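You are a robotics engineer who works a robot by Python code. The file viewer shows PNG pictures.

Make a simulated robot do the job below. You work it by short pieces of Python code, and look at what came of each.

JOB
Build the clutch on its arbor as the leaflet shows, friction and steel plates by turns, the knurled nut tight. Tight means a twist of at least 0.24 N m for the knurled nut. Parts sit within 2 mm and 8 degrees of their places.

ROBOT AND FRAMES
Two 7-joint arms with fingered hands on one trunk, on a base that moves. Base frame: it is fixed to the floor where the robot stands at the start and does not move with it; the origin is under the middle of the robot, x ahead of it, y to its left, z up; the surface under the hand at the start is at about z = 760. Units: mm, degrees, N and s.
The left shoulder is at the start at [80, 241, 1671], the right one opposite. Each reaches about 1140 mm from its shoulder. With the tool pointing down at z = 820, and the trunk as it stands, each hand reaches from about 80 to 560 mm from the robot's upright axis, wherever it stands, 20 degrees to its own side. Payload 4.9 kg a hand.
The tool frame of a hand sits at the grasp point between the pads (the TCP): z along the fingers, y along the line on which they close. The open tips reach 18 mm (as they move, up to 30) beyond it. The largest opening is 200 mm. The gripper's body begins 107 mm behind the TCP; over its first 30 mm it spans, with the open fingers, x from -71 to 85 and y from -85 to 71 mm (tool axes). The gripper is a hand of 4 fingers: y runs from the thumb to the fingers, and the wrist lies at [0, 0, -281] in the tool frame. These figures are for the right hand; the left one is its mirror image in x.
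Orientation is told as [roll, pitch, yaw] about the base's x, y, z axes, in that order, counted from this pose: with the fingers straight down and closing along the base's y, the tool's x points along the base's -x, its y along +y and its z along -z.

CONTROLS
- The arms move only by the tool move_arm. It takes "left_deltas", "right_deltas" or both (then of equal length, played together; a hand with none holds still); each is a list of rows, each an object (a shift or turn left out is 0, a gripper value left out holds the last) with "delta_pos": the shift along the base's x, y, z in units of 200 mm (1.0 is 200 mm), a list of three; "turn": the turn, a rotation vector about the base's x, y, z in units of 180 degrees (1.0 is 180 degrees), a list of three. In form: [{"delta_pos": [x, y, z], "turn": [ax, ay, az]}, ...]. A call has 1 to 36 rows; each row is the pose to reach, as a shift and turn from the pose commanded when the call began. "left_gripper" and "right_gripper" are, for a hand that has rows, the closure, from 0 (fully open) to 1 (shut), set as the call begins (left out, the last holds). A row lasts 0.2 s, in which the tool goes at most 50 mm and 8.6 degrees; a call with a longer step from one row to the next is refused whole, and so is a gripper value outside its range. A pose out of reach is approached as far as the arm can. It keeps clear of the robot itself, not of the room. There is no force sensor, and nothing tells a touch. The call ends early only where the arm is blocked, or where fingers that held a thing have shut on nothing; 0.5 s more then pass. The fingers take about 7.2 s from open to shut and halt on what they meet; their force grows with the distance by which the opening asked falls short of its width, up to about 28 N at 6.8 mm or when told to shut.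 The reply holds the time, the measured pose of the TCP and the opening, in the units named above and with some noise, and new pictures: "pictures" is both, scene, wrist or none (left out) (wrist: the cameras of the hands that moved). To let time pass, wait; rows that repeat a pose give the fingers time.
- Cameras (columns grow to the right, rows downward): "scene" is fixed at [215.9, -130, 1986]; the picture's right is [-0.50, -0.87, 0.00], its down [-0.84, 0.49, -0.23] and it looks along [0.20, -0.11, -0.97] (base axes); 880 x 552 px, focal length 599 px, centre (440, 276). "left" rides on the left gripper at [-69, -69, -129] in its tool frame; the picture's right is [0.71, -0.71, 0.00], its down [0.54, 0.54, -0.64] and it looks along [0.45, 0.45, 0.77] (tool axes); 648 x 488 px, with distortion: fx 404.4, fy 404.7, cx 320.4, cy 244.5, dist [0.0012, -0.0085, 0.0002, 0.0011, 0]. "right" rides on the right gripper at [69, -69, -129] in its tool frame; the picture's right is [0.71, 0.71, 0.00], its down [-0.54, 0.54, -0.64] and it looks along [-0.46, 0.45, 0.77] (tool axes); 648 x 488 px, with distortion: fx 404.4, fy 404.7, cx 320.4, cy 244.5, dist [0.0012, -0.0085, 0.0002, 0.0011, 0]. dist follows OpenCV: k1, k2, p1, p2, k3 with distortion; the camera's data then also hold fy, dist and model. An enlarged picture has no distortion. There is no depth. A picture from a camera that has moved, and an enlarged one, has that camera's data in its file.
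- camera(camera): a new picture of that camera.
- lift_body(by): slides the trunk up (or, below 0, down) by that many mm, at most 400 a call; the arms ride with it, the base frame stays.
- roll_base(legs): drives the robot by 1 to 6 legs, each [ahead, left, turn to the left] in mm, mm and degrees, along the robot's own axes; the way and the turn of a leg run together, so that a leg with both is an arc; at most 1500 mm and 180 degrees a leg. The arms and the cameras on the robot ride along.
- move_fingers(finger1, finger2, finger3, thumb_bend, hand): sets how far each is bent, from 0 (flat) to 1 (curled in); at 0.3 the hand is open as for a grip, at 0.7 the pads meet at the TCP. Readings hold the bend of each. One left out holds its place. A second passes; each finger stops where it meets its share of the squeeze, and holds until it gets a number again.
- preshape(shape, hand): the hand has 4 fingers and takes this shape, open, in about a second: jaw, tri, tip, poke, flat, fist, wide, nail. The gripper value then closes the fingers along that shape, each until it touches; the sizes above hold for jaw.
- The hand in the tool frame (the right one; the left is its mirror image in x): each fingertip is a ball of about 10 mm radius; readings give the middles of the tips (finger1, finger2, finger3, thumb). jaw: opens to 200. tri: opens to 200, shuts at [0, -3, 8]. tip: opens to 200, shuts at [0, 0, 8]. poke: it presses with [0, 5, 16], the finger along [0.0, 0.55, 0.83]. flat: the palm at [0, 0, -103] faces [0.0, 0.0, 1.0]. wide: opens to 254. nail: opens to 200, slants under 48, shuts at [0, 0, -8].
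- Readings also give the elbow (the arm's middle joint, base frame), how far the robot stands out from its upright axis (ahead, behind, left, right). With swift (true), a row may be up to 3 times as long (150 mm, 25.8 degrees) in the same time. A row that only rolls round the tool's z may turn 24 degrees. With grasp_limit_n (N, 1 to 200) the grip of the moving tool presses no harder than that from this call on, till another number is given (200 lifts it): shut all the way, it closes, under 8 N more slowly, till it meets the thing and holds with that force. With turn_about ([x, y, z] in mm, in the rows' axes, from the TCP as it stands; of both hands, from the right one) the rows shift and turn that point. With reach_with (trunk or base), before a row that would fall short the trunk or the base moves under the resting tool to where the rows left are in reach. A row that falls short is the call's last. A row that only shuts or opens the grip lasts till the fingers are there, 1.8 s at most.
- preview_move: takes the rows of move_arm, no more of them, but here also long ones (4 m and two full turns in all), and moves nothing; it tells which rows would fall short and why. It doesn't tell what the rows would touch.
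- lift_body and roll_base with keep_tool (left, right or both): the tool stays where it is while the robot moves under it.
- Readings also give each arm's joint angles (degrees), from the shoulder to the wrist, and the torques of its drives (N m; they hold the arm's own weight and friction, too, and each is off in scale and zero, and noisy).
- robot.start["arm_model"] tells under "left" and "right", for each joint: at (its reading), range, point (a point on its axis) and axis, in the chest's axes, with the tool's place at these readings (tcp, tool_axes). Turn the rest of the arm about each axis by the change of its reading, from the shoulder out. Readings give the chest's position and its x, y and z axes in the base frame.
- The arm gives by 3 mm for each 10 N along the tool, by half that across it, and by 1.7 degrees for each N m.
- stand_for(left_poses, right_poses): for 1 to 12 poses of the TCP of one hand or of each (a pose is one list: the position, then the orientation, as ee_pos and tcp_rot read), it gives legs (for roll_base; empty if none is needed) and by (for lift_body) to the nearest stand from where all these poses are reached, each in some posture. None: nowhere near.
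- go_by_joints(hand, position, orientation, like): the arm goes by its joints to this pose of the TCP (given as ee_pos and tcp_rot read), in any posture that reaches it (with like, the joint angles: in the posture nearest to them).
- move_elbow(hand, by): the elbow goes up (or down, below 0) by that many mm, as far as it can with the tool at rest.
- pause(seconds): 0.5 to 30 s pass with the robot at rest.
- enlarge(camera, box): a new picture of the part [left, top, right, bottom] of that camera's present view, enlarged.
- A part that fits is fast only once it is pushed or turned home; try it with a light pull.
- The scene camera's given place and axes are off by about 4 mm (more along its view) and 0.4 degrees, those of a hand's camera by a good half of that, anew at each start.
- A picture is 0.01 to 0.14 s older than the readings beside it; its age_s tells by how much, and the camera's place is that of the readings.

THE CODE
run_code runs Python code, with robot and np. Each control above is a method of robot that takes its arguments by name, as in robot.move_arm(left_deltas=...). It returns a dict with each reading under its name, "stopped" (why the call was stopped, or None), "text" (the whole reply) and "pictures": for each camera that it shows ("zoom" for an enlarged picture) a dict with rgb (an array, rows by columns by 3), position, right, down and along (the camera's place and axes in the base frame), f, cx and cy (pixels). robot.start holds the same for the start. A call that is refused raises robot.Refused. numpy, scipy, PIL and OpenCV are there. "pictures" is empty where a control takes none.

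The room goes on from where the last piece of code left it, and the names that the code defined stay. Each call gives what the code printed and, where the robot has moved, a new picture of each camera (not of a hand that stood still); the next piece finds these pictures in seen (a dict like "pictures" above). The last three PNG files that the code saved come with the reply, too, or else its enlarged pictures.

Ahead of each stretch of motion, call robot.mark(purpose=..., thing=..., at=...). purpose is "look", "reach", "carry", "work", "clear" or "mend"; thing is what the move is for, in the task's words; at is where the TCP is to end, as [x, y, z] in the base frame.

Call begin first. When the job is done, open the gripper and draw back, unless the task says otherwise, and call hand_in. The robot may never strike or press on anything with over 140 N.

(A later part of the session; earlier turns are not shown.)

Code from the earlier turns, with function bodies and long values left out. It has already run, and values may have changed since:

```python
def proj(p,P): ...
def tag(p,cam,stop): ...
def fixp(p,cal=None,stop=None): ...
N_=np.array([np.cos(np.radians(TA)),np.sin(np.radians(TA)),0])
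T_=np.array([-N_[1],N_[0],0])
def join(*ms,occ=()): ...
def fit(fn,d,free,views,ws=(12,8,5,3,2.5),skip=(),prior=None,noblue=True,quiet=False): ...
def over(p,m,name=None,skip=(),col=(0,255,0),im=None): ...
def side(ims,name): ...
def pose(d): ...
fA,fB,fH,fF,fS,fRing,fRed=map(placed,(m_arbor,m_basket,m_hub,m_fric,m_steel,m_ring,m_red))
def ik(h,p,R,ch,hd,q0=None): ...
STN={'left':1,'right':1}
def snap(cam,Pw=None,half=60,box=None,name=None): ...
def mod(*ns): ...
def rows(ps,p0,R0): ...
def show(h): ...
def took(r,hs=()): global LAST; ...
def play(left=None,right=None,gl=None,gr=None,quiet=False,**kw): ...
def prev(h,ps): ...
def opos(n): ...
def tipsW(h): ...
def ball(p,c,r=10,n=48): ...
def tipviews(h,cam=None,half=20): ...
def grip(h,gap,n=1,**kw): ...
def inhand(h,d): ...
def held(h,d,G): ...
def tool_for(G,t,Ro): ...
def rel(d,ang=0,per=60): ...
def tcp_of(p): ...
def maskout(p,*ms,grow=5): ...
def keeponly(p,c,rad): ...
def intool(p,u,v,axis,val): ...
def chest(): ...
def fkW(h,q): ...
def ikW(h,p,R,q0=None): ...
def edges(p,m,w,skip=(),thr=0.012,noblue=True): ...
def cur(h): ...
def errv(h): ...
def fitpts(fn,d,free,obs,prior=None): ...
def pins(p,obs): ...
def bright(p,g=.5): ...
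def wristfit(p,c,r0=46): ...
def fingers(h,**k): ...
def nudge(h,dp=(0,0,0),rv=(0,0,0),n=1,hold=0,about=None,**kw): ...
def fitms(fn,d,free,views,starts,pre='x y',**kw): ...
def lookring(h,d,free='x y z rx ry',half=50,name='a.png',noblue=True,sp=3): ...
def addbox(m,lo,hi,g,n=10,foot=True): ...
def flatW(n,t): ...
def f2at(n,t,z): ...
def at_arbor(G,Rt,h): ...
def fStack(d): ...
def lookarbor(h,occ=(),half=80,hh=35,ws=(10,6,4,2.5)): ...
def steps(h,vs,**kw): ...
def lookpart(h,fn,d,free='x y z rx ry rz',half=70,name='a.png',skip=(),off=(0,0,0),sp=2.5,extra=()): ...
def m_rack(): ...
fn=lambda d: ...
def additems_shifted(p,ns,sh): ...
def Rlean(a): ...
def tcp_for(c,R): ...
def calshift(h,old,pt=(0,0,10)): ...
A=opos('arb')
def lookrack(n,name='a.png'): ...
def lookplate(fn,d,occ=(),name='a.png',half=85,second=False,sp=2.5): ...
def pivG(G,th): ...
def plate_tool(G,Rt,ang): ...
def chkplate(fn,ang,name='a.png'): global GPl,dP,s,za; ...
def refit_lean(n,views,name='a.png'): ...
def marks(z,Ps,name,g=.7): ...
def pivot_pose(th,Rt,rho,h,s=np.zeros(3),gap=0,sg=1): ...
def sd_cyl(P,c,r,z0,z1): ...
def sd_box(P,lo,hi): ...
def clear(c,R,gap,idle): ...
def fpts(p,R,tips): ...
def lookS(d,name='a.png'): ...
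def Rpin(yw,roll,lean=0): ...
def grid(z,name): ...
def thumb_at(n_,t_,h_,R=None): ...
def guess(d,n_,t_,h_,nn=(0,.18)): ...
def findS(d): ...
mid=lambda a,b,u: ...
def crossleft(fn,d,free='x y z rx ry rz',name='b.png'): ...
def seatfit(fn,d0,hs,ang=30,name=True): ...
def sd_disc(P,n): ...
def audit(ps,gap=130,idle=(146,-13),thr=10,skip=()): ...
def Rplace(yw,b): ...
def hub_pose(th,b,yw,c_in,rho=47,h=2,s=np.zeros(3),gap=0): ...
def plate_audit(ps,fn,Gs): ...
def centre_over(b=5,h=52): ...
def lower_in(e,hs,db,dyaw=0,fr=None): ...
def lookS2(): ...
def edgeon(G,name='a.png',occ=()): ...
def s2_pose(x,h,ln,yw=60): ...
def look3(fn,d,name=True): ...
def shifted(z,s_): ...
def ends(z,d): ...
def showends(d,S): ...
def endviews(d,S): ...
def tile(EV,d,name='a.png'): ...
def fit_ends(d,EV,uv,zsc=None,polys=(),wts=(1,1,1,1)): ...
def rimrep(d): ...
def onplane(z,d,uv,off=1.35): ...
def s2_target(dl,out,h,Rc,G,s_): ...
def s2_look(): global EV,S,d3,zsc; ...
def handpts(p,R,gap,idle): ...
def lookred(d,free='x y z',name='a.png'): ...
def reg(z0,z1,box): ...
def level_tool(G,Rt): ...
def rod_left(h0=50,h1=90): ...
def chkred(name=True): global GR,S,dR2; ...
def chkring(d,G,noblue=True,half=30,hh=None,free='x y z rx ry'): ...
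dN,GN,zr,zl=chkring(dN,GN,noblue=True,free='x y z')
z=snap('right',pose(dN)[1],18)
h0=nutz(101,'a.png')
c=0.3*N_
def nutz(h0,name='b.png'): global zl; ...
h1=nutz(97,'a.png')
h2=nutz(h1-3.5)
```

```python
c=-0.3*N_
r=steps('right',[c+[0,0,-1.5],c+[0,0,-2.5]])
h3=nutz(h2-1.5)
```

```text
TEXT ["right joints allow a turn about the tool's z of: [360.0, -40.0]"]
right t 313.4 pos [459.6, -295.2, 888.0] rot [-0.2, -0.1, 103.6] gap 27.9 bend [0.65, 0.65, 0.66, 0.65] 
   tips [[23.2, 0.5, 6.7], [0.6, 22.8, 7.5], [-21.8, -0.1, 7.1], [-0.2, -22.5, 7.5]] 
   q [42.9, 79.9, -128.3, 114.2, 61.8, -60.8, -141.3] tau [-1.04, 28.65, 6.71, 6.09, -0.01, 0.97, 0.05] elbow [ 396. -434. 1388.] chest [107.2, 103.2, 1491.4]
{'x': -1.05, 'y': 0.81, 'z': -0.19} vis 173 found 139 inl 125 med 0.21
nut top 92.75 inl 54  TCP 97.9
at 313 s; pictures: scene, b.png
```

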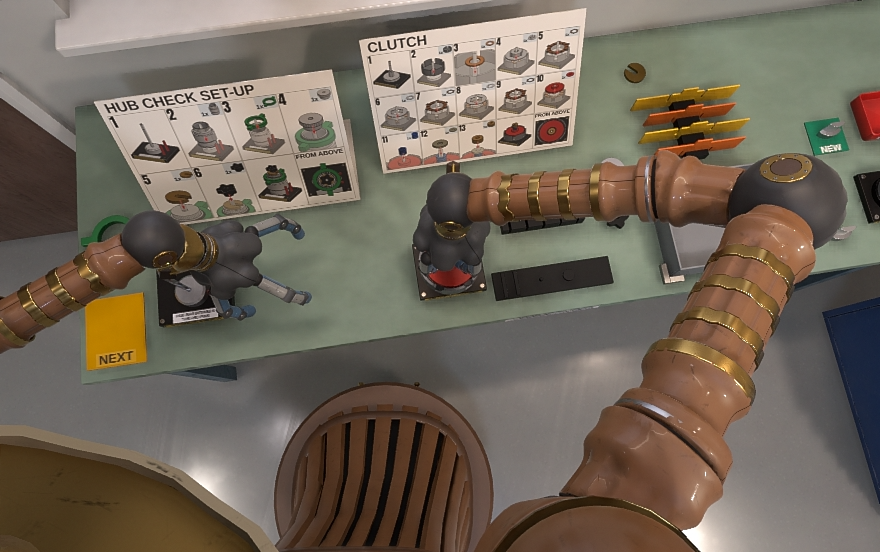

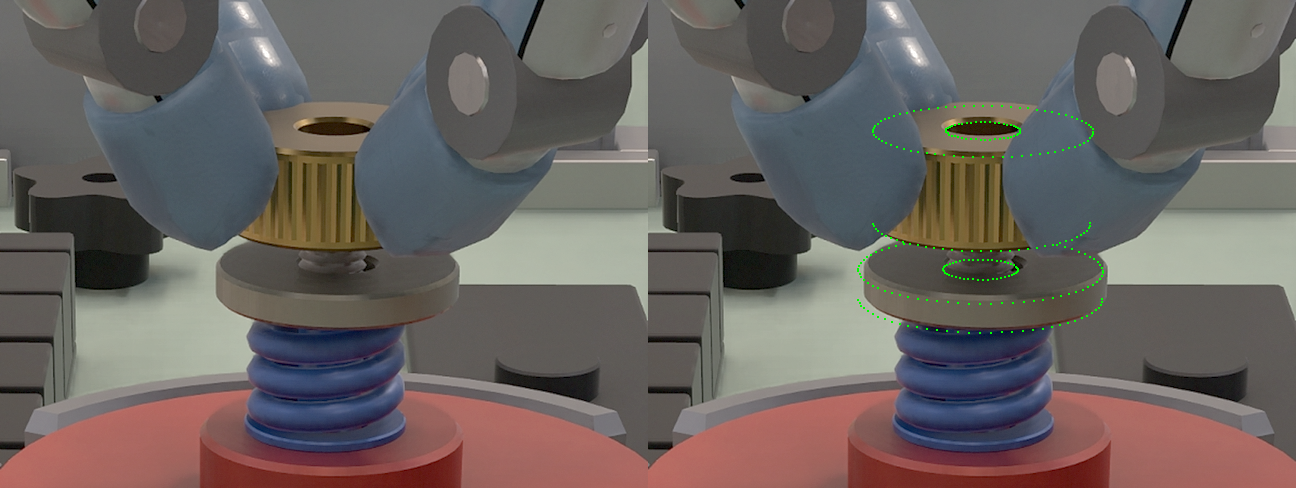

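```python
def roll(total,step=23.5,ramp=(10,18),tail=(16,8),**kw):
    """total>0: clockwise seen from above"""
    s=np.sign(total);T=abs(total);m=T-sum(ramp)-sum(tail);n=int(np.ceil(m/step)) if m>0 else 0
    inc=list(ramp)+[m/n]*n+list(tail) if n else [T/np.ceil(T/8)]*int(np.ceil(T/8))
    rs=[dict(delta_pos=[0,0,0],turn=[0,0,float(-s*a/180)]) for a in np.cumsum(inc)]
    return took(robot.move_arm(right_deltas=rs,**kw),['right'])
p,R=cur('right')
robot.mark(purpose='work',thing='knurled nut',at=(p-[0,0,6]).tolist())
r=roll(170)
h4=nutz(h3-.5)
```

```text
TEXT ["right joints allow a turn about the tool's z of: [210.0, -210.0]"]
right t 315.9 pos [459.4, -297.2, 887.6] rot [0.0, -0.2, -66.1] gap 28.0 bend [0.65, 0.65, 0.65, 0.65] 
   tips [[21.3, -0.1, 6.7], [-0.2, 22.1, 7.2], [-21.8, -0.1, 7.1], [-0.2, -22.5, 7.5]] 
   q [64.0, 43.9, -108.1, 114.1, 41.1, -95.5, 1.5] tau [-2.61, 19.23, 6.33, 12.0, -0.1, 1.07, 0.04] elbow [ 224. -388. 1161.] chest [106.1, 104.5, 1490.5]
{'x': -1.28, 'y': 0.46, 'z': -0.13} vis 175 found 141 inl 125 med 0.23
nut top 91.21 inl 29  TCP 97.9
at 316 s; pictures: scene, right, b.png
```

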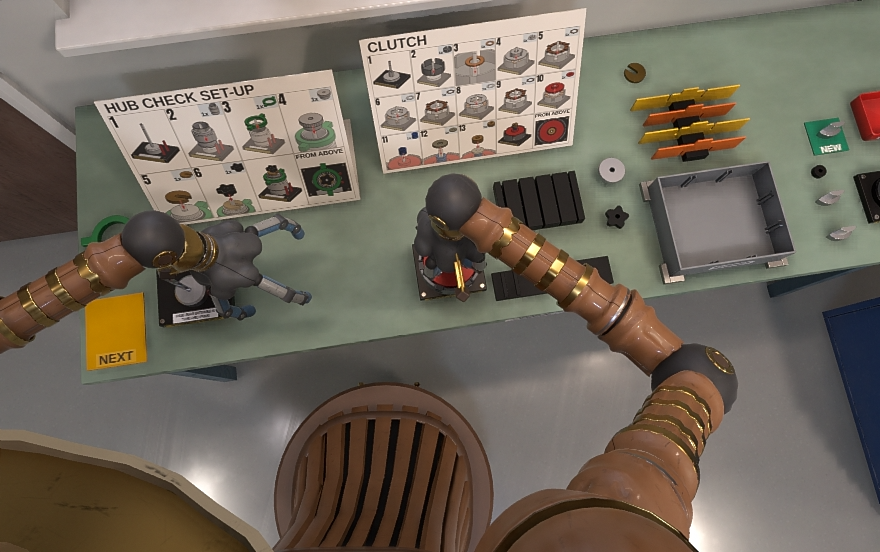

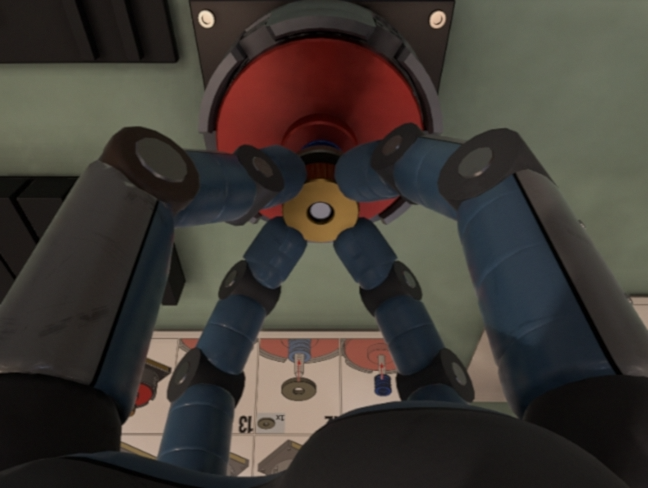

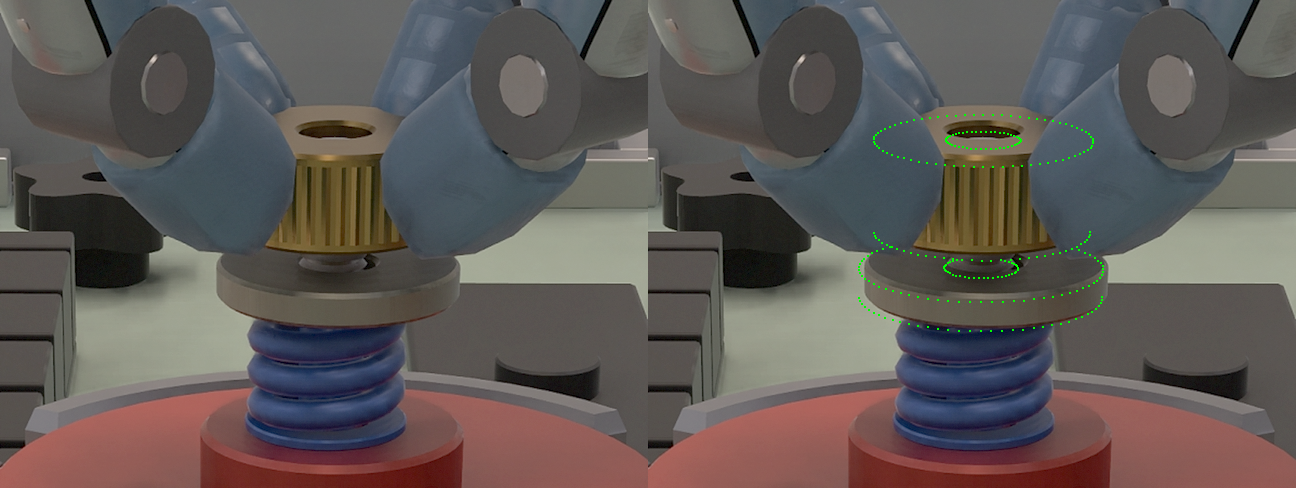

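```python
BOXN=None
def nutpic(name='b.png'):
    global BOXN
    if BOXN is None:
        p=tag(robot.camera(camera='left')['pictures']['left'],'left','l'+str(STN['left']));q=fixp(p);Pw=A+[0,0,76]
        u,v=proj(q,Pw)[0];s=30*p['f']/((Pw-q['position'])@q['along']);sx=s*648/488;BOXN=[u-sx,v-s,u+sx,v+s]
    z=snap('left',box=BOXN);im=bright(z,.6).rotate(180)
    if name: im.save(name)
    return im
i0=nutpic(None)
r=roll(180)
i1=nutpic(None);side([i0,i1],'b.png')
```

```text
TEXT ["right joints allow a turn about the tool's z of: [90.0, -360.0]"]
right t 318.3 pos [460.5, -296.4, 885.9] rot [0.3, -0.2, 113.9] gap 28.2 bend [0.65, 0.65, 0.65, 0.64] 
   tips [[21.3, -0.1, 6.7], [-0.2, 23.5, 7.3], [-22.5, 0.8, 6.9], [0.0, -21.2, 6.5]] 
   q [88.7, 1.8, -99.4, 113.6, 2.0, -113.5, 137.6] tau [-1.2, -3.49, -1.75, 15.89, 0.24, 0.68, 0.0] elbow [ 143. -128. 1045.] chest [107.4, 104.7, 1490.5]
at 318 s; pictures: scene, right, b.png
```

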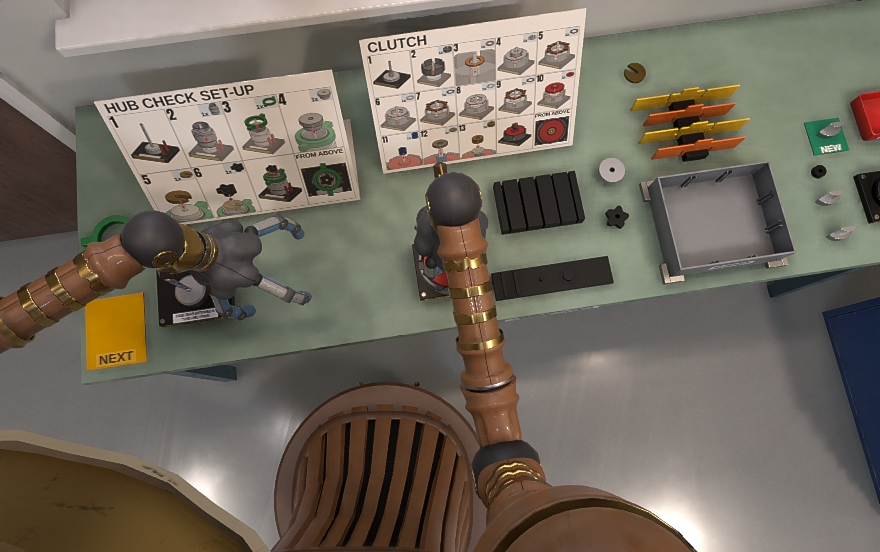

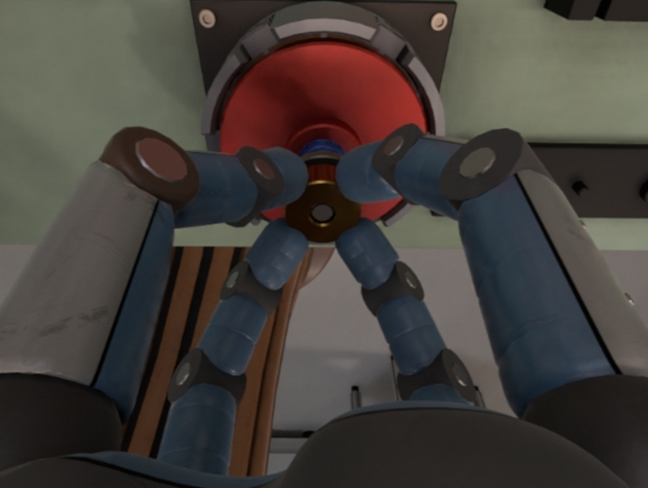

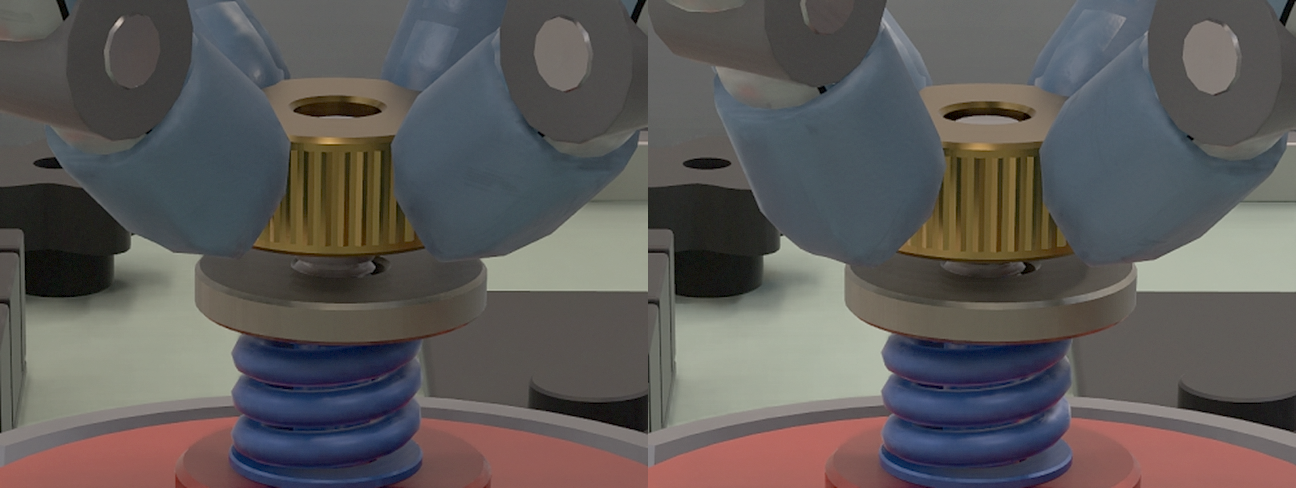

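```python
r=grip('right',44,n=1)
i0=nutpic(None)
r=roll(-355)
i1=nutpic(None);side([i0,i1],'b.png')
def nutin(h,name='a.png'):
    d={**dN,'x':A[0],'y':A[1],'z':A[2]+h,'rx':0,'ry':0,'R0':np.eye(3)}
    d,G,z=lookring('right',d,free='x y z',half=45,noblue=True,name=name);return G[1]
g=nutin(91.5)
```

```text
TEXT ["right joints allow a turn about the tool's z of: [30.0, -360.0]"]
right t 320.5 pos [459.5, -296.5, 884.6] rot [0.2, -0.2, 114.0] gap 43.5 bend [0.61, 0.61, 0.61, 0.61] 
   tips [[30.9, 0.1, 8.3], [0.4, 32.0, 8.1], [-31.4, -0.3, 8.1], [-0.1, -32.2, 8.9]] 
   q [88.7, 2.9, -100.2, 113.6, 3.2, -113.3, 138.8] tau [0.23, -2.72, -0.62, 17.67, -0.14, 0.34, -0.06] elbow [ 140. -137. 1044.] chest [107.5, 103.9, 1490.4]
TEXT ["right joints allow a turn about the tool's z of: [360.0, -40.0]"]
right t 324.7 pos [458.3, -298.3, 885.2] rot [-0.2, -0.1, 108.7] gap 43.5 bend [0.61, 0.61, 0.61, 0.61] 
   tips [[30.9, 0.1, 8.3], [0.4, 32.0, 8.1], [-31.4, -0.3, 8.1], [-0.1, -32.2, 8.9]] 
   q [38.9, 84.6, -132.6, 114.1, 63.4, -54.6, -142.7] tau [0.25, 35.3, 9.67, 4.99, -0.33, 0.26, 0.08] elbow [ 425. -422. 1420.] chest [108.2, 101.5, 1489.4]
{'x': 460.03, 'y': -297.79, 'z': 882.43} vis 120 found 119 inl 99 med 0.27
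  in hand [-0.61 -0.8   3.62] normal [0. 0. 1.]
at 325 s; pictures: scene, right, b.png, a.png
```

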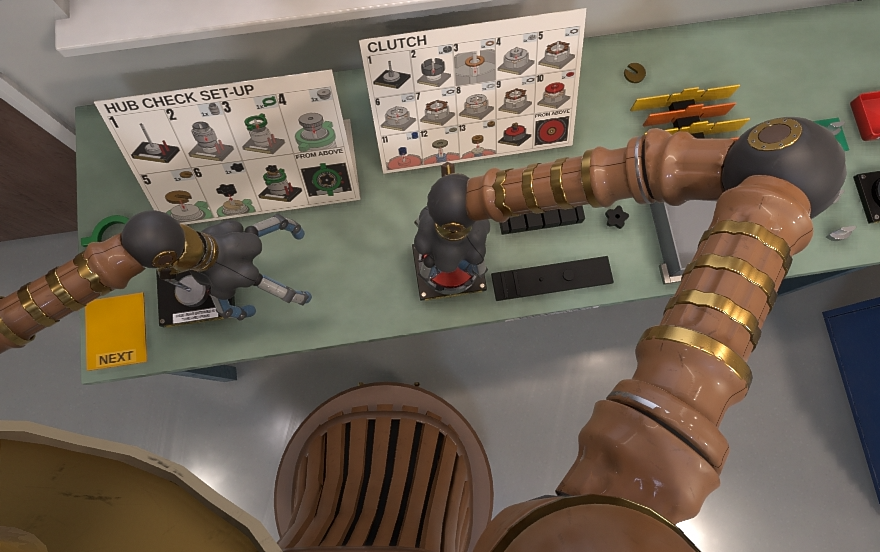

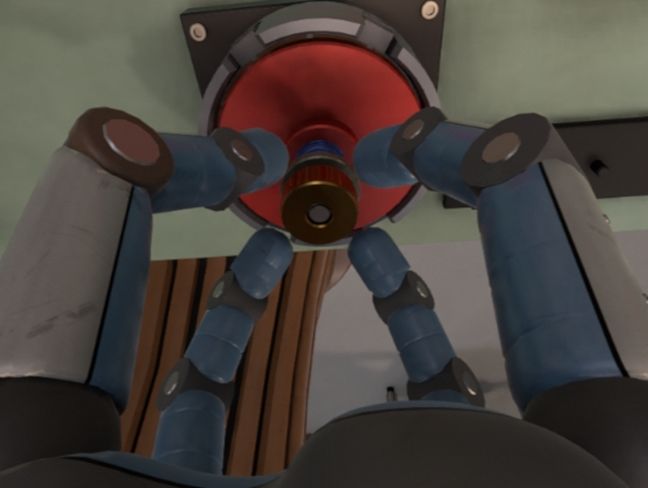

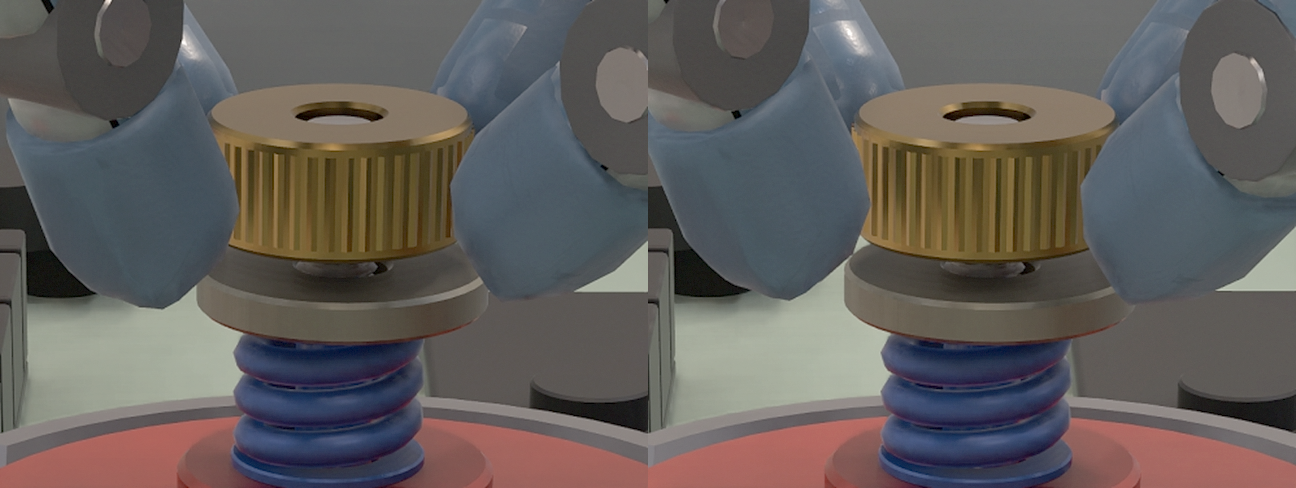

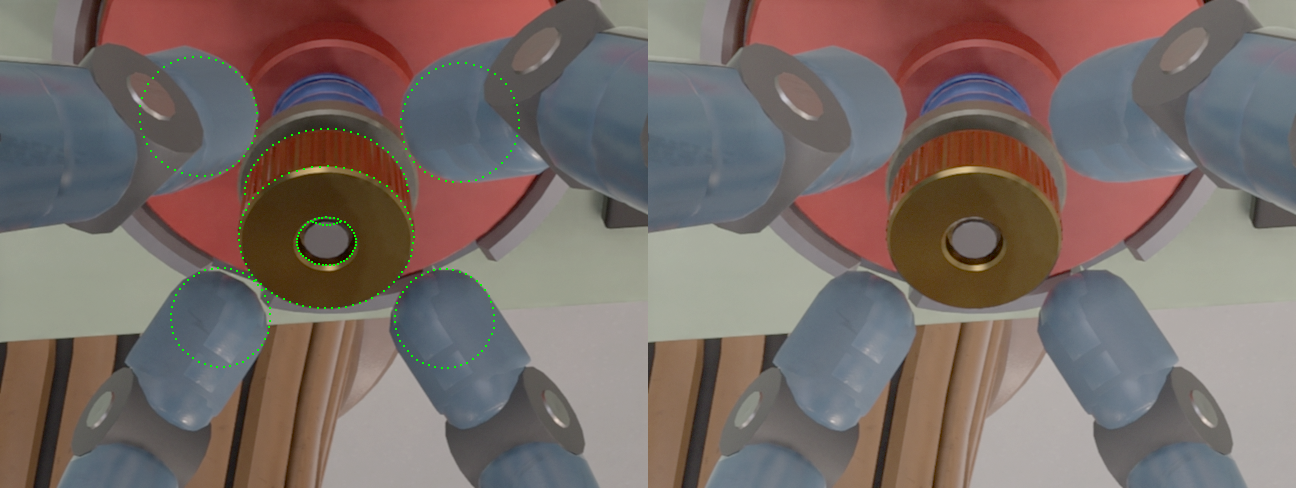

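```python
r=grip('right',20,n=1,grasp_limit_n=16)
r=roll(355)
i0=nutpic(None)
if not r['stopped'] and abs(r['right_joint torques'][6])<0.2:
    r=grip('right',44,n=1)
    r=roll(-355)
    g=nutin(90)
i1=nutpic(None);side([i0,i1],'b.png')
```

```text
TEXT ["right joints allow a turn about the tool's z of: [360.0, -40.0]"]
right t 326.4 pos [459.5, -297.0, 884.0] rot [-0.2, -0.1, 108.7] gap 26.8 bend [0.65, 0.65, 0.65, 0.65] 
   tips [[22.1, 0.8, 8.7], [0.3, 23.6, 8.3], [-23.2, -0.7, 8.6], [-0.9, -21.9, 8.5]] 
   q [38.8, 84.5, -132.6, 114.0, 63.4, -54.6, -142.7] tau [-0.97, 37.55, 11.07, 6.76, -0.15, 0.35, 0.0] elbow [ 425. -422. 1420.] chest [108.4, 101.1, 1489.4]
TEXT ["right joints allow a turn about the tool's z of: [90.0, -360.0]"]
right t 330.4 pos [459.6, -296.3, 882.1] rot [0.1, -0.4, 113.4] gap 26.1 bend [0.65, 0.65, 0.65, 0.65] 
   tips [[22.1, 0.8, 8.7], [0.3, 23.6, 8.3], [-23.2, -0.7, 8.6], [-0.9, -21.9, 8.5]] 
   q [87.9, 3.7, -99.7, 113.4, 4.2, -112.9, 140.2] tau [-1.18, -2.89, -0.86, 23.58, 0.25, 0.91, 0.06] elbow [ 139. -143. 1042.] chest [107.6, 102.3, 1490.5]
TEXT ["right joints allow a turn about the tool's z of: [30.0, -360.0]"]
right t 332.5 pos [458.7, -296.3, 884.7] rot [0.2, -0.3, 113.5] gap 45.0 bend [0.61, 0.61, 0.61, 0.61] 
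   tips [[32.1, 0.1, 8.1], [-0.5, 31.7, 7.4], [-31.9, -0.2, 8.5], [0.5, -32.0, 7.3]] 
   q [88.0, 4.1, -100.2, 113.7, 4.6, -113.0, 140.6] tau [-0.18, -2.29, -0.37, 17.61, -0.27, 0.36, -0.04] elbow [ 135. -145. 1046.] chest [107.5, 104.4, 1490.5]
TEXT ["right joints allow a turn about the tool's z of: [360.0, -40.0]"]
right t 336.9 pos [459.4, -296.2, 885.2] rot [0.0, 0.1, 108.6] gap 45.3 bend [0.61, 0.61, 0.61, 0.61] 
   tips [[32.1, 0.1, 8.1], [-0.5, 31.7, 7.4], [-31.9, -0.2, 8.5], [0.5, -32.0, 7.3]] 
   q [37.6, 85.4, -133.5, 113.8, 63.9, -53.4, -141.8] tau [-0.51, 36.81, 9.25, 4.83, -0.3, 0.2, -0.02] elbow [ 429. -415. 1430.] chest [107.9, 104.1, 1490.7]
{'x': 459.77, 'y': -296.0, 'z': 880.7} vis 120 found 120 inl 109 med 0.23
  in hand [0.31 0.15 4.73] normal [0. 0. 1.]
at 337 s; pictures: scene, a.png, b.png
```

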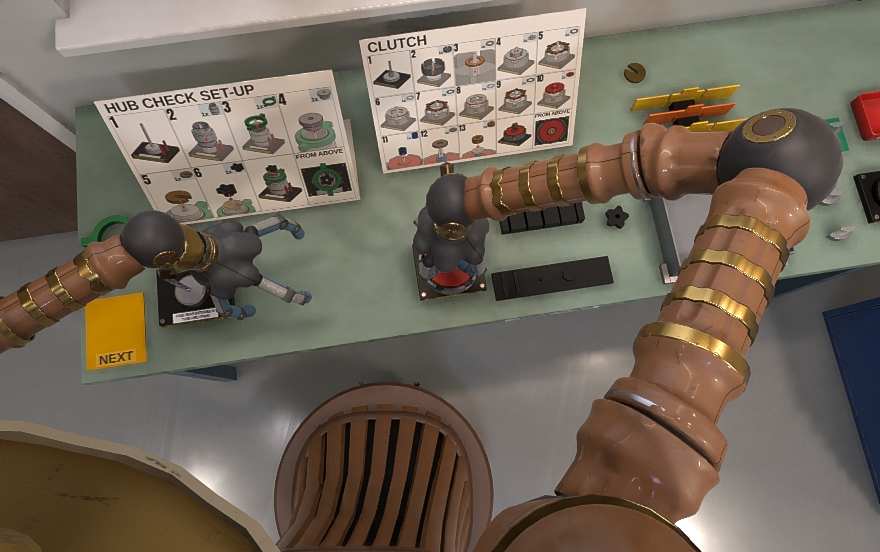

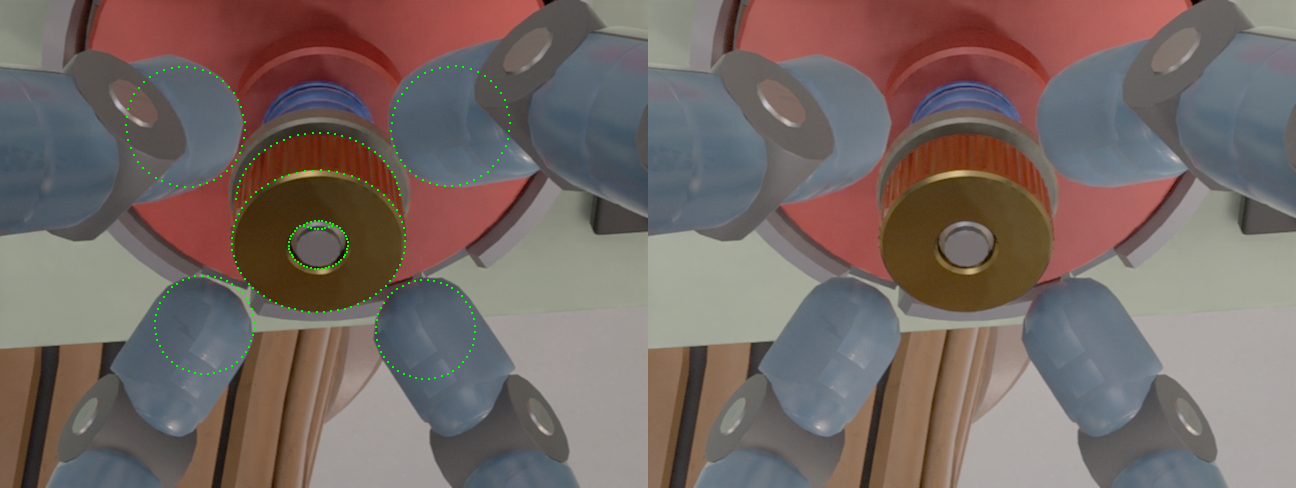

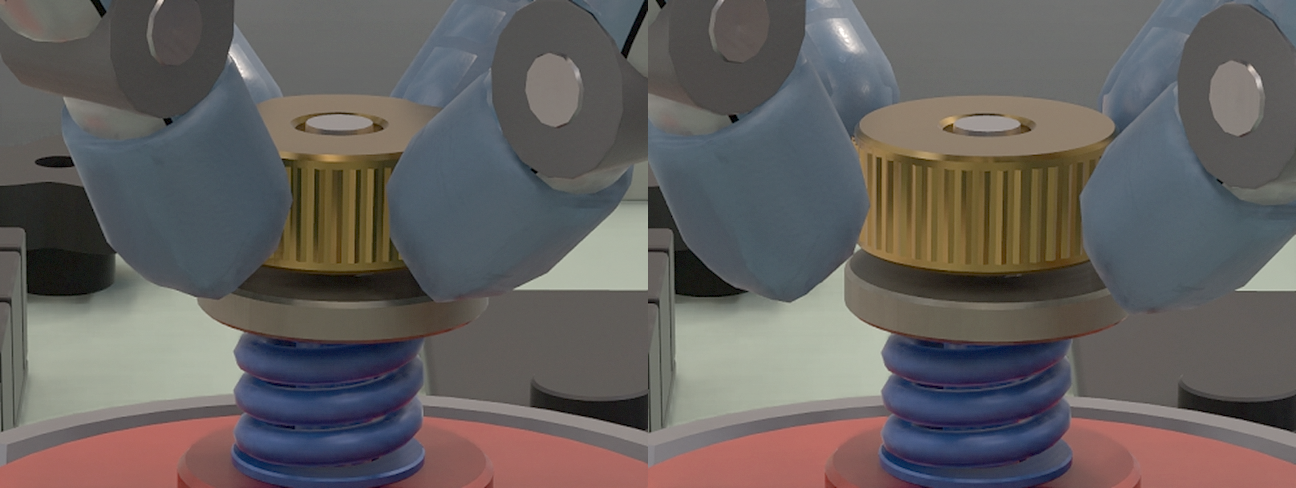

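```python
def screw(total,dz=1.5,step=23.8,**kw):
    ramp=(8,18);tail=(16,8);m=total-sum(ramp)-sum(tail);n=int(np.ceil(m/step))
    a=np.cumsum(list(ramp)+[m/n]*n+list(tail));z=[dz/2]*(len(a)-1)+[dz]
    rs=[dict(delta_pos=[0,0,-zz/200],turn=[0,0,float(-aa/180)]) for aa,zz in zip(a,z)]
    return took(robot.move_arm(right_deltas=rs,**kw),['right'])
r=grip('right',20,n=1)
r=screw(355)
i0=nutpic(None)
if not r['stopped'] and abs(r['right_joint torques'][6])<0.2:
    r=grip('right',44,n=1)
    r=roll(-355)
    g=nutin(88.5)
i1=nutpic(None);side([i0,i1],'b.png')
```

```text
TEXT ["right joints allow a turn about the tool's z of: [360.0, -40.0]"]
right t 338.6 pos [460.2, -296.6, 883.0] rot [0.1, 0.1, 108.6] gap 32.0 bend [0.65, 0.65, 0.65, 0.64] 
   tips [[23.2, -0.2, 7.0], [0.6, 23.7, 6.9], [-22.1, 0.0, 7.7], [-0.2, -22.0, 6.1]] 
   q [37.6, 85.4, -133.6, 113.8, 63.9, -53.4, -141.8] tau [0.17, 39.88, 12.1, 6.55, -0.56, 0.4, 0.09] elbow [ 428. -414. 1426.] chest [108.1, 103.7, 1490.6]
TEXT ["right joints allow a turn about the tool's z of: [90.0, -360.0]"]
right t 342.4 pos [459.1, -297.2, 882.6] rot [-0.1, -0.3, 113.3] gap 31.9 bend [0.66, 0.65, 0.65, 0.64] 
   tips [[22.0, 0.1, 7.5], [-1.0, 22.5, 7.4], [-23.0, 0.4, 7.4], [-0.2, -22.0, 6.1]] 
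   q [87.5, 4.7, -100.1, 113.3, 5.4, -112.4, 141.4] tau [0.3, -1.41, 0.3, 23.59, -0.48, 1.01, 0.0] elbow [ 139. -147. 1045.] chest [108.7, 104.5, 1490.5]
TEXT ["right joints allow a turn about the tool's z of: [30.0, -360.0]"]
right t 344.3 pos [457.7, -297.0, 882.7] rot [0.0, -0.2, 113.6] gap 44.9 bend [0.62, 0.61, 0.61, 0.61] 
   tips [[31.3, -0.3, 8.1], [0.4, 31.5, 8.1], [-32.1, -0.3, 8.5], [-0.5, -31.9, 7.6]] 
   q [87.6, 5.3, -100.8, 113.5, 5.7, -112.4, 141.8] tau [0.24, -1.47, 0.07, 17.91, -0.18, 0.26, -0.03] elbow [ 138. -152. 1046.] chest [108.2, 104.7, 1490.5]
TEXT ["right joints allow a turn about the tool's z of: [360.0, -40.0]"]
right t 348.7 pos [459.5, -295.7, 883.3] rot [-0.1, -0.2, 108.6] gap 44.9 bend [0.62, 0.61, 0.61, 0.61] 
   tips [[31.3, -0.3, 8.1], [0.4, 31.5, 8.1], [-32.1, -0.3, 8.5], [-0.5, -31.9, 7.6]] 
   q [36.8, 86.3, -134.5, 113.7, 64.3, -51.8, -141.1] tau [-0.44, 37.07, 9.04, 4.49, -0.27, 0.28, -0.02] elbow [ 432. -412. 1432.] chest [108.2, 102.3, 1490.8]
{'x': 456.27, 'y': -294.98, 'z': 874.0} vis 120 found 118 inl 93 med 0.30
  in hand [-2.38  2.45  9.  ] normal [0. 0. 1.]
at 349 s; pictures: scene, a.png, b.png
```

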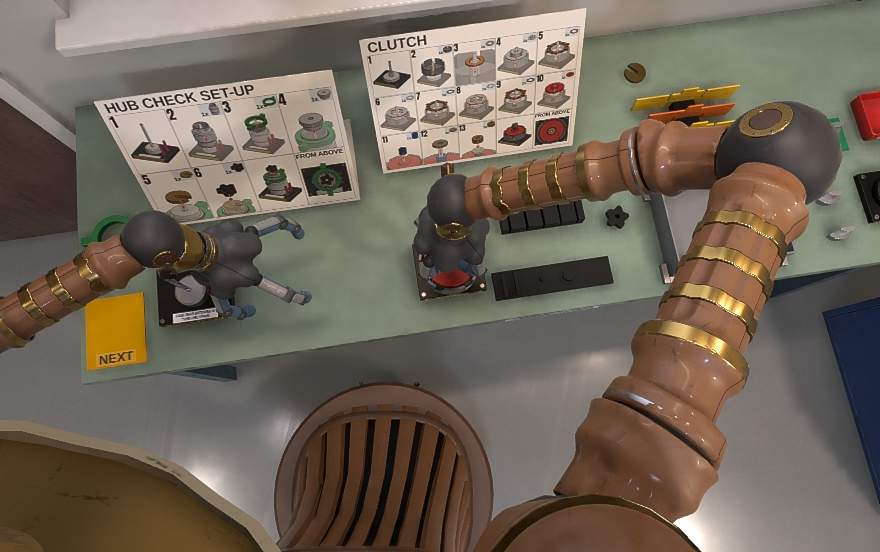

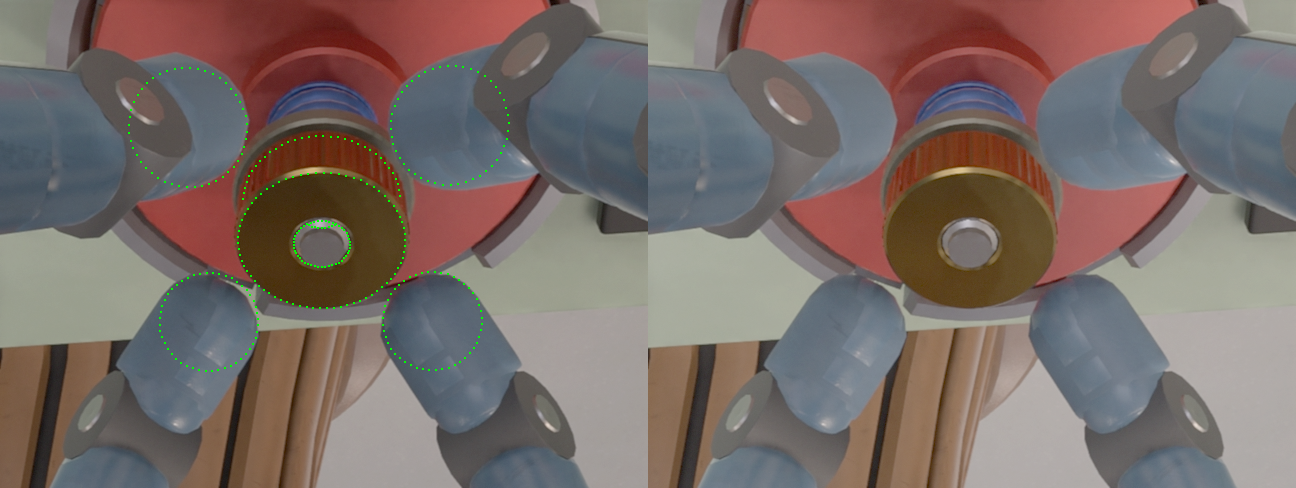

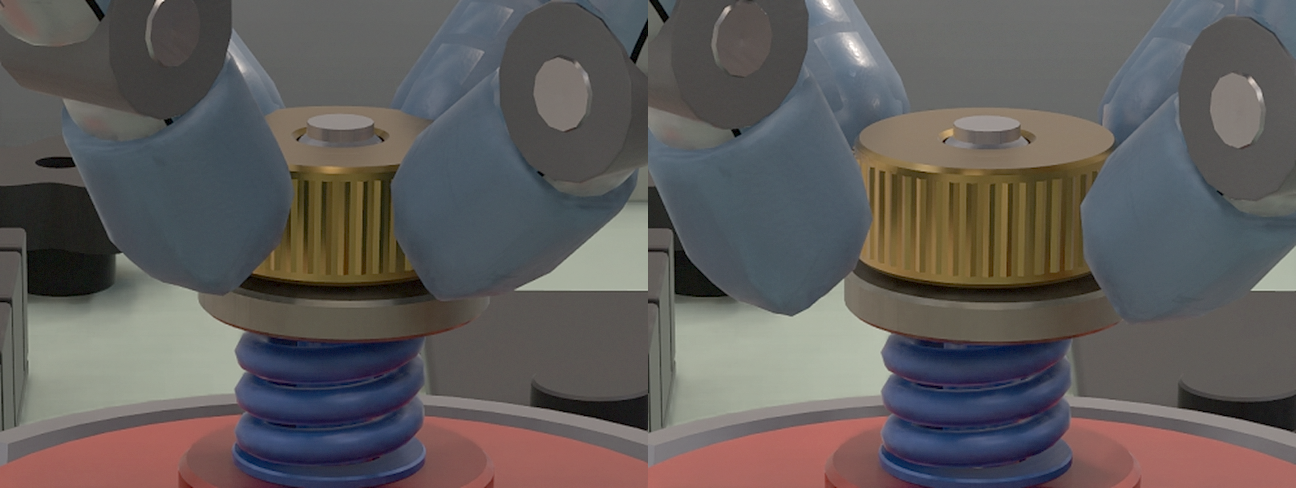

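```python
r=steps('right',[[0,0,-0.5]]*5,right_gripper=1-20/200)
r=screw(330,dz=1.4)
i0=nutpic(None)
z=snap('left',A+T_*15+[0,0,74],14);side([i0,bright(z,.5).rotate(180)],'b.png')
```

```text
TEXT ["right joints allow a turn about the tool's z of: [360.0, -40.0]"]
right t 350.8 pos [458.5, -296.2, 881.8] rot [-0.1, -0.2, 108.6] gap 31.5 bend [0.65, 0.65, 0.65, 0.64] 
   tips [[23.9, 0.4, 6.9], [-0.3, 24.0, 6.8], [-22.9, 0.4, 7.0], [0.4, -23.1, 7.8]] 
   q [36.7, 86.3, -134.6, 113.6, 64.3, -51.8, -141.1] tau [-0.63, 38.84, 10.96, 6.0, -0.29, 0.4, 0.11] elbow [ 432. -412. 1432.] chest [108.2, 102.0, 1490.8]
TEXT ["right joints allow a turn about the tool's z of: [120.0, -360.0]"]
right t 354.4 pos [459.9, -295.4, 880.9] rot [0.0, -0.7, 138.5] gap 31.2 bend [0.66, 0.65, 0.65, 0.64] 
   tips [[21.8, -0.9, 6.8], [0.0, 23.0, 6.7], [-22.9, 0.4, 7.0], [0.3, -21.4, 7.9]] 
   q [79.6, 10.1, -96.4, 112.9, 11.2, -111.8, 122.5] tau [0.82, 4.0, 1.4, 23.09, -0.03, 0.97, 0.04] elbow [ 145. -188. 1050.] chest [107.8, 103.5, 1490.5]
at 354 s; pictures: scene, right, b.png
```

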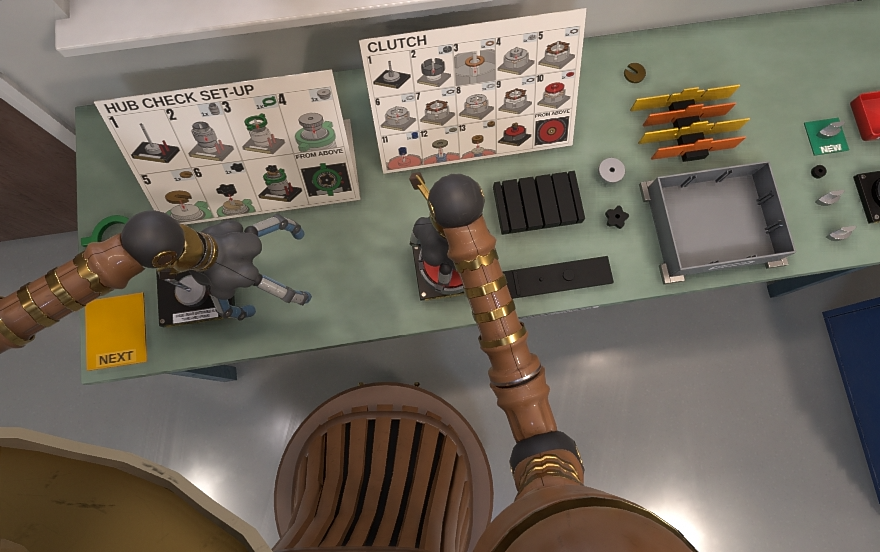

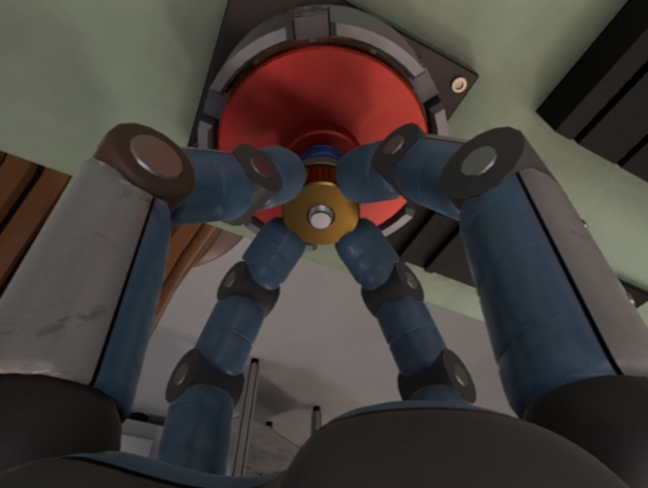

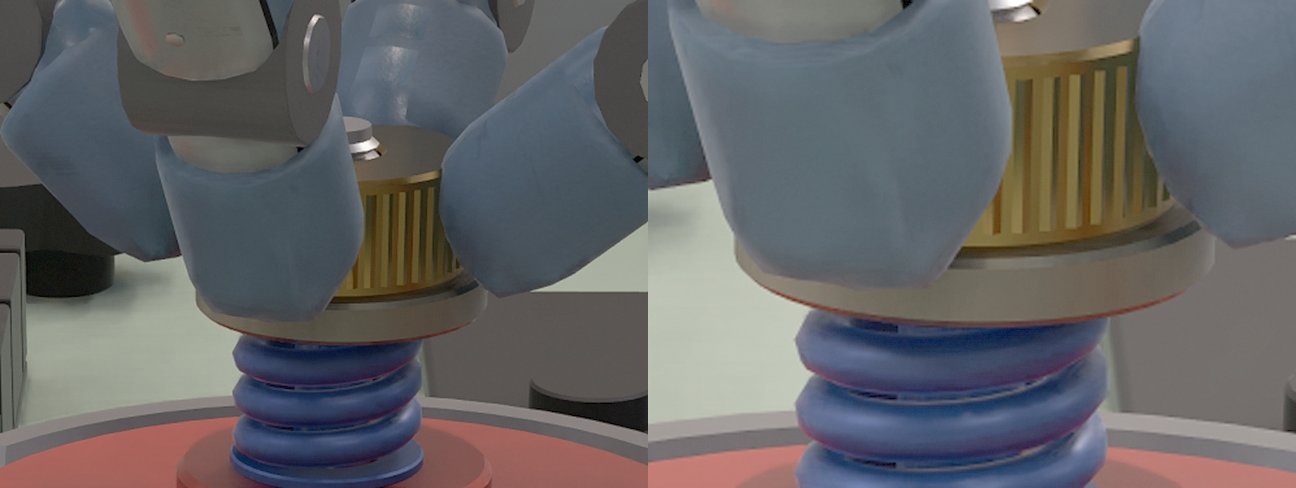

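```python
ims=[]
for a in (24,24):
    r=roll(a);ims.append(nutpic(None))
    if r['stopped'] or abs(r['right_joint torques'][6])>0.18: break
side(ims,'b.png')
```

```text
TEXT ["right joints allow a turn about the tool's z of: [30.0, -360.0]"]
right t 355.3 pos [459.9, -295.3, 880.8] rot [-0.1, -0.7, 114.2] gap 31.2 bend [0.65, 0.65, 0.65, 0.64] 
   tips [[22.9, -0.9, 7.6], [1.1, 23.3, 7.2], [-22.9, 0.4, 7.0], [0.3, -21.4, 7.9]] 
   q [86.0, 4.6, -98.5, 113.1, 5.5, -112.6, 140.3] tau [-1.39, -1.77, -0.43, 23.23, 0.23, 1.0, 0.1] elbow [ 138. -150. 1044.] chest [108.0, 103.3, 1490.0]
TEXT ["right joints allow a turn about the tool's z of: [70.0, -360.0]"]
right t 356.5 pos [460.3, -295.0, 880.8] rot [0.1, -0.1, 90.8] gap 31.0 bend [0.65, 0.65, 0.66, 0.64] 
   tips [[22.9, -0.9, 7.6], [0.7, 24.3, 7.3], [-22.0, 0.1, 6.8], [0.3, -21.4, 7.9]] 
   q [89.8, 3.9, -102.1, 113.3, 4.2, -112.3, 163.2] tau [-2.02, -4.29, -1.21, 23.8, 0.59, 1.45, 0.13] elbow [ 135. -142. 1043.] chest [107.6, 103.1, 1490.0]
at 356 s; pictures: scene, right, b.png
```

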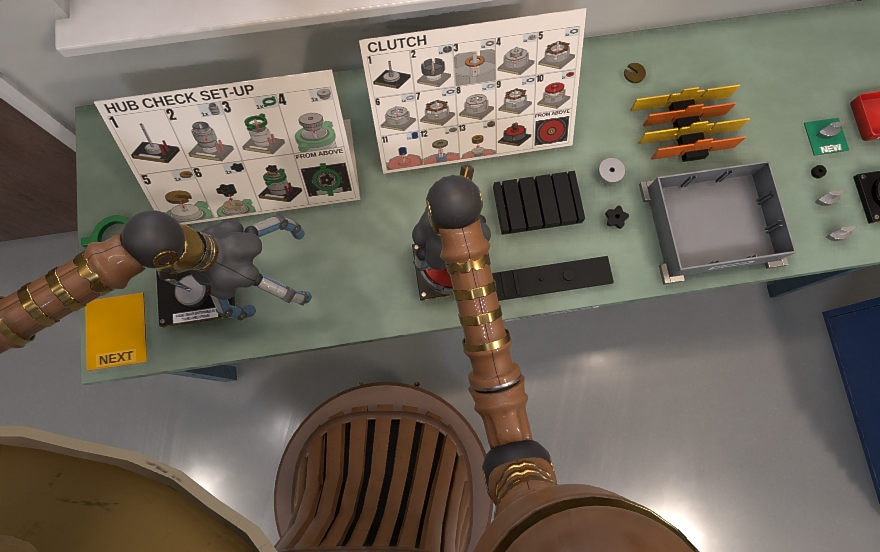

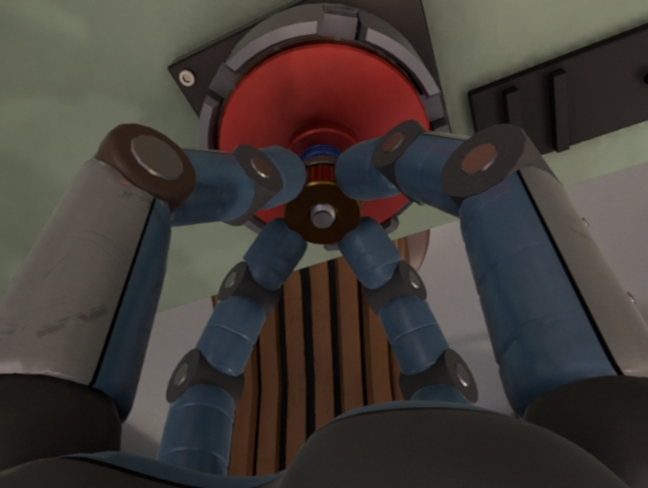

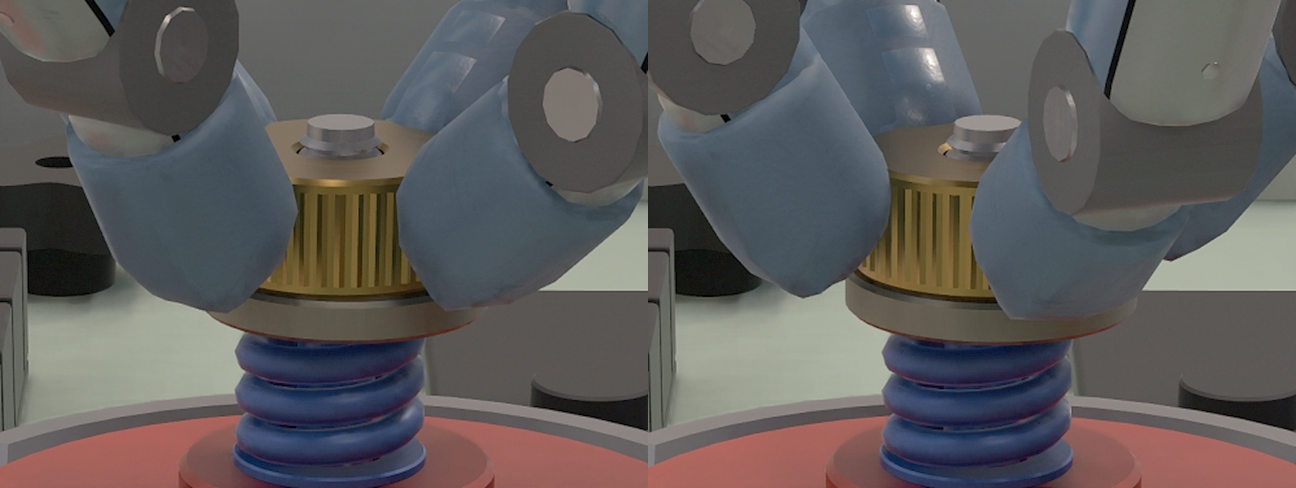

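```python
r=grip('right',42,n=1)
r=roll(-203)
g=nutin(87)
i0=nutpic(None)
z=snap('left',A+T_*15+[0,0,74],14);side([i0,bright(z,.5).rotate(180)],'b.png')
```

```text
TEXT ["right joints allow a turn about the tool's z of: [10.0, -360.0]"]
right t 358.6 pos [459.0, -297.7, 879.8] rot [-0.1, 0.0, 90.6] gap 41.4 bend [0.62, 0.62, 0.62, 0.62] 
   tips [[31.3, 0.2, 7.4], [-0.2, 30.2, 8.1], [-30.8, -0.1, 8.3], [1.0, -30.2, 7.3]] 
   q [90.0, 4.5, -102.6, 113.5, 4.8, -112.3, 163.8] tau [0.26, -2.17, -0.62, 17.83, -0.26, 0.33, -0.05] elbow [ 136. -144. 1044.] chest [107.7, 103.9, 1490.1]
TEXT ["right joints allow a turn about the tool's z of: [210.0, -210.0]"]
right t 361.9 pos [459.9, -296.6, 881.7] rot [-0.2, 0.0, -66.5] gap 41.4 bend [0.62, 0.62, 0.62, 0.62] 
   tips [[31.3, 0.2, 7.4], [-0.2, 30.2, 8.1], [-30.8, -0.1, 8.3], [1.0, -30.2, 7.3]] 
   q [59.1, 53.6, -113.0, 113.5, 47.7, -87.1, 9.7] tau [-0.47, 25.38, 9.46, 11.79, -0.23, 0.13, -0.01] elbow [ 270. -425. 1214.] chest [107.1, 103.6, 1492.1]
{'x': 461.68, 'y': -298.9, 'z': 873.05} vis 120 found 110 inl 106 med 0.29
  in hand [-3.57  1.96  8.55] normal [0. 0. 1.]
at 362 s; pictures: scene, right, a.png, b.png
```

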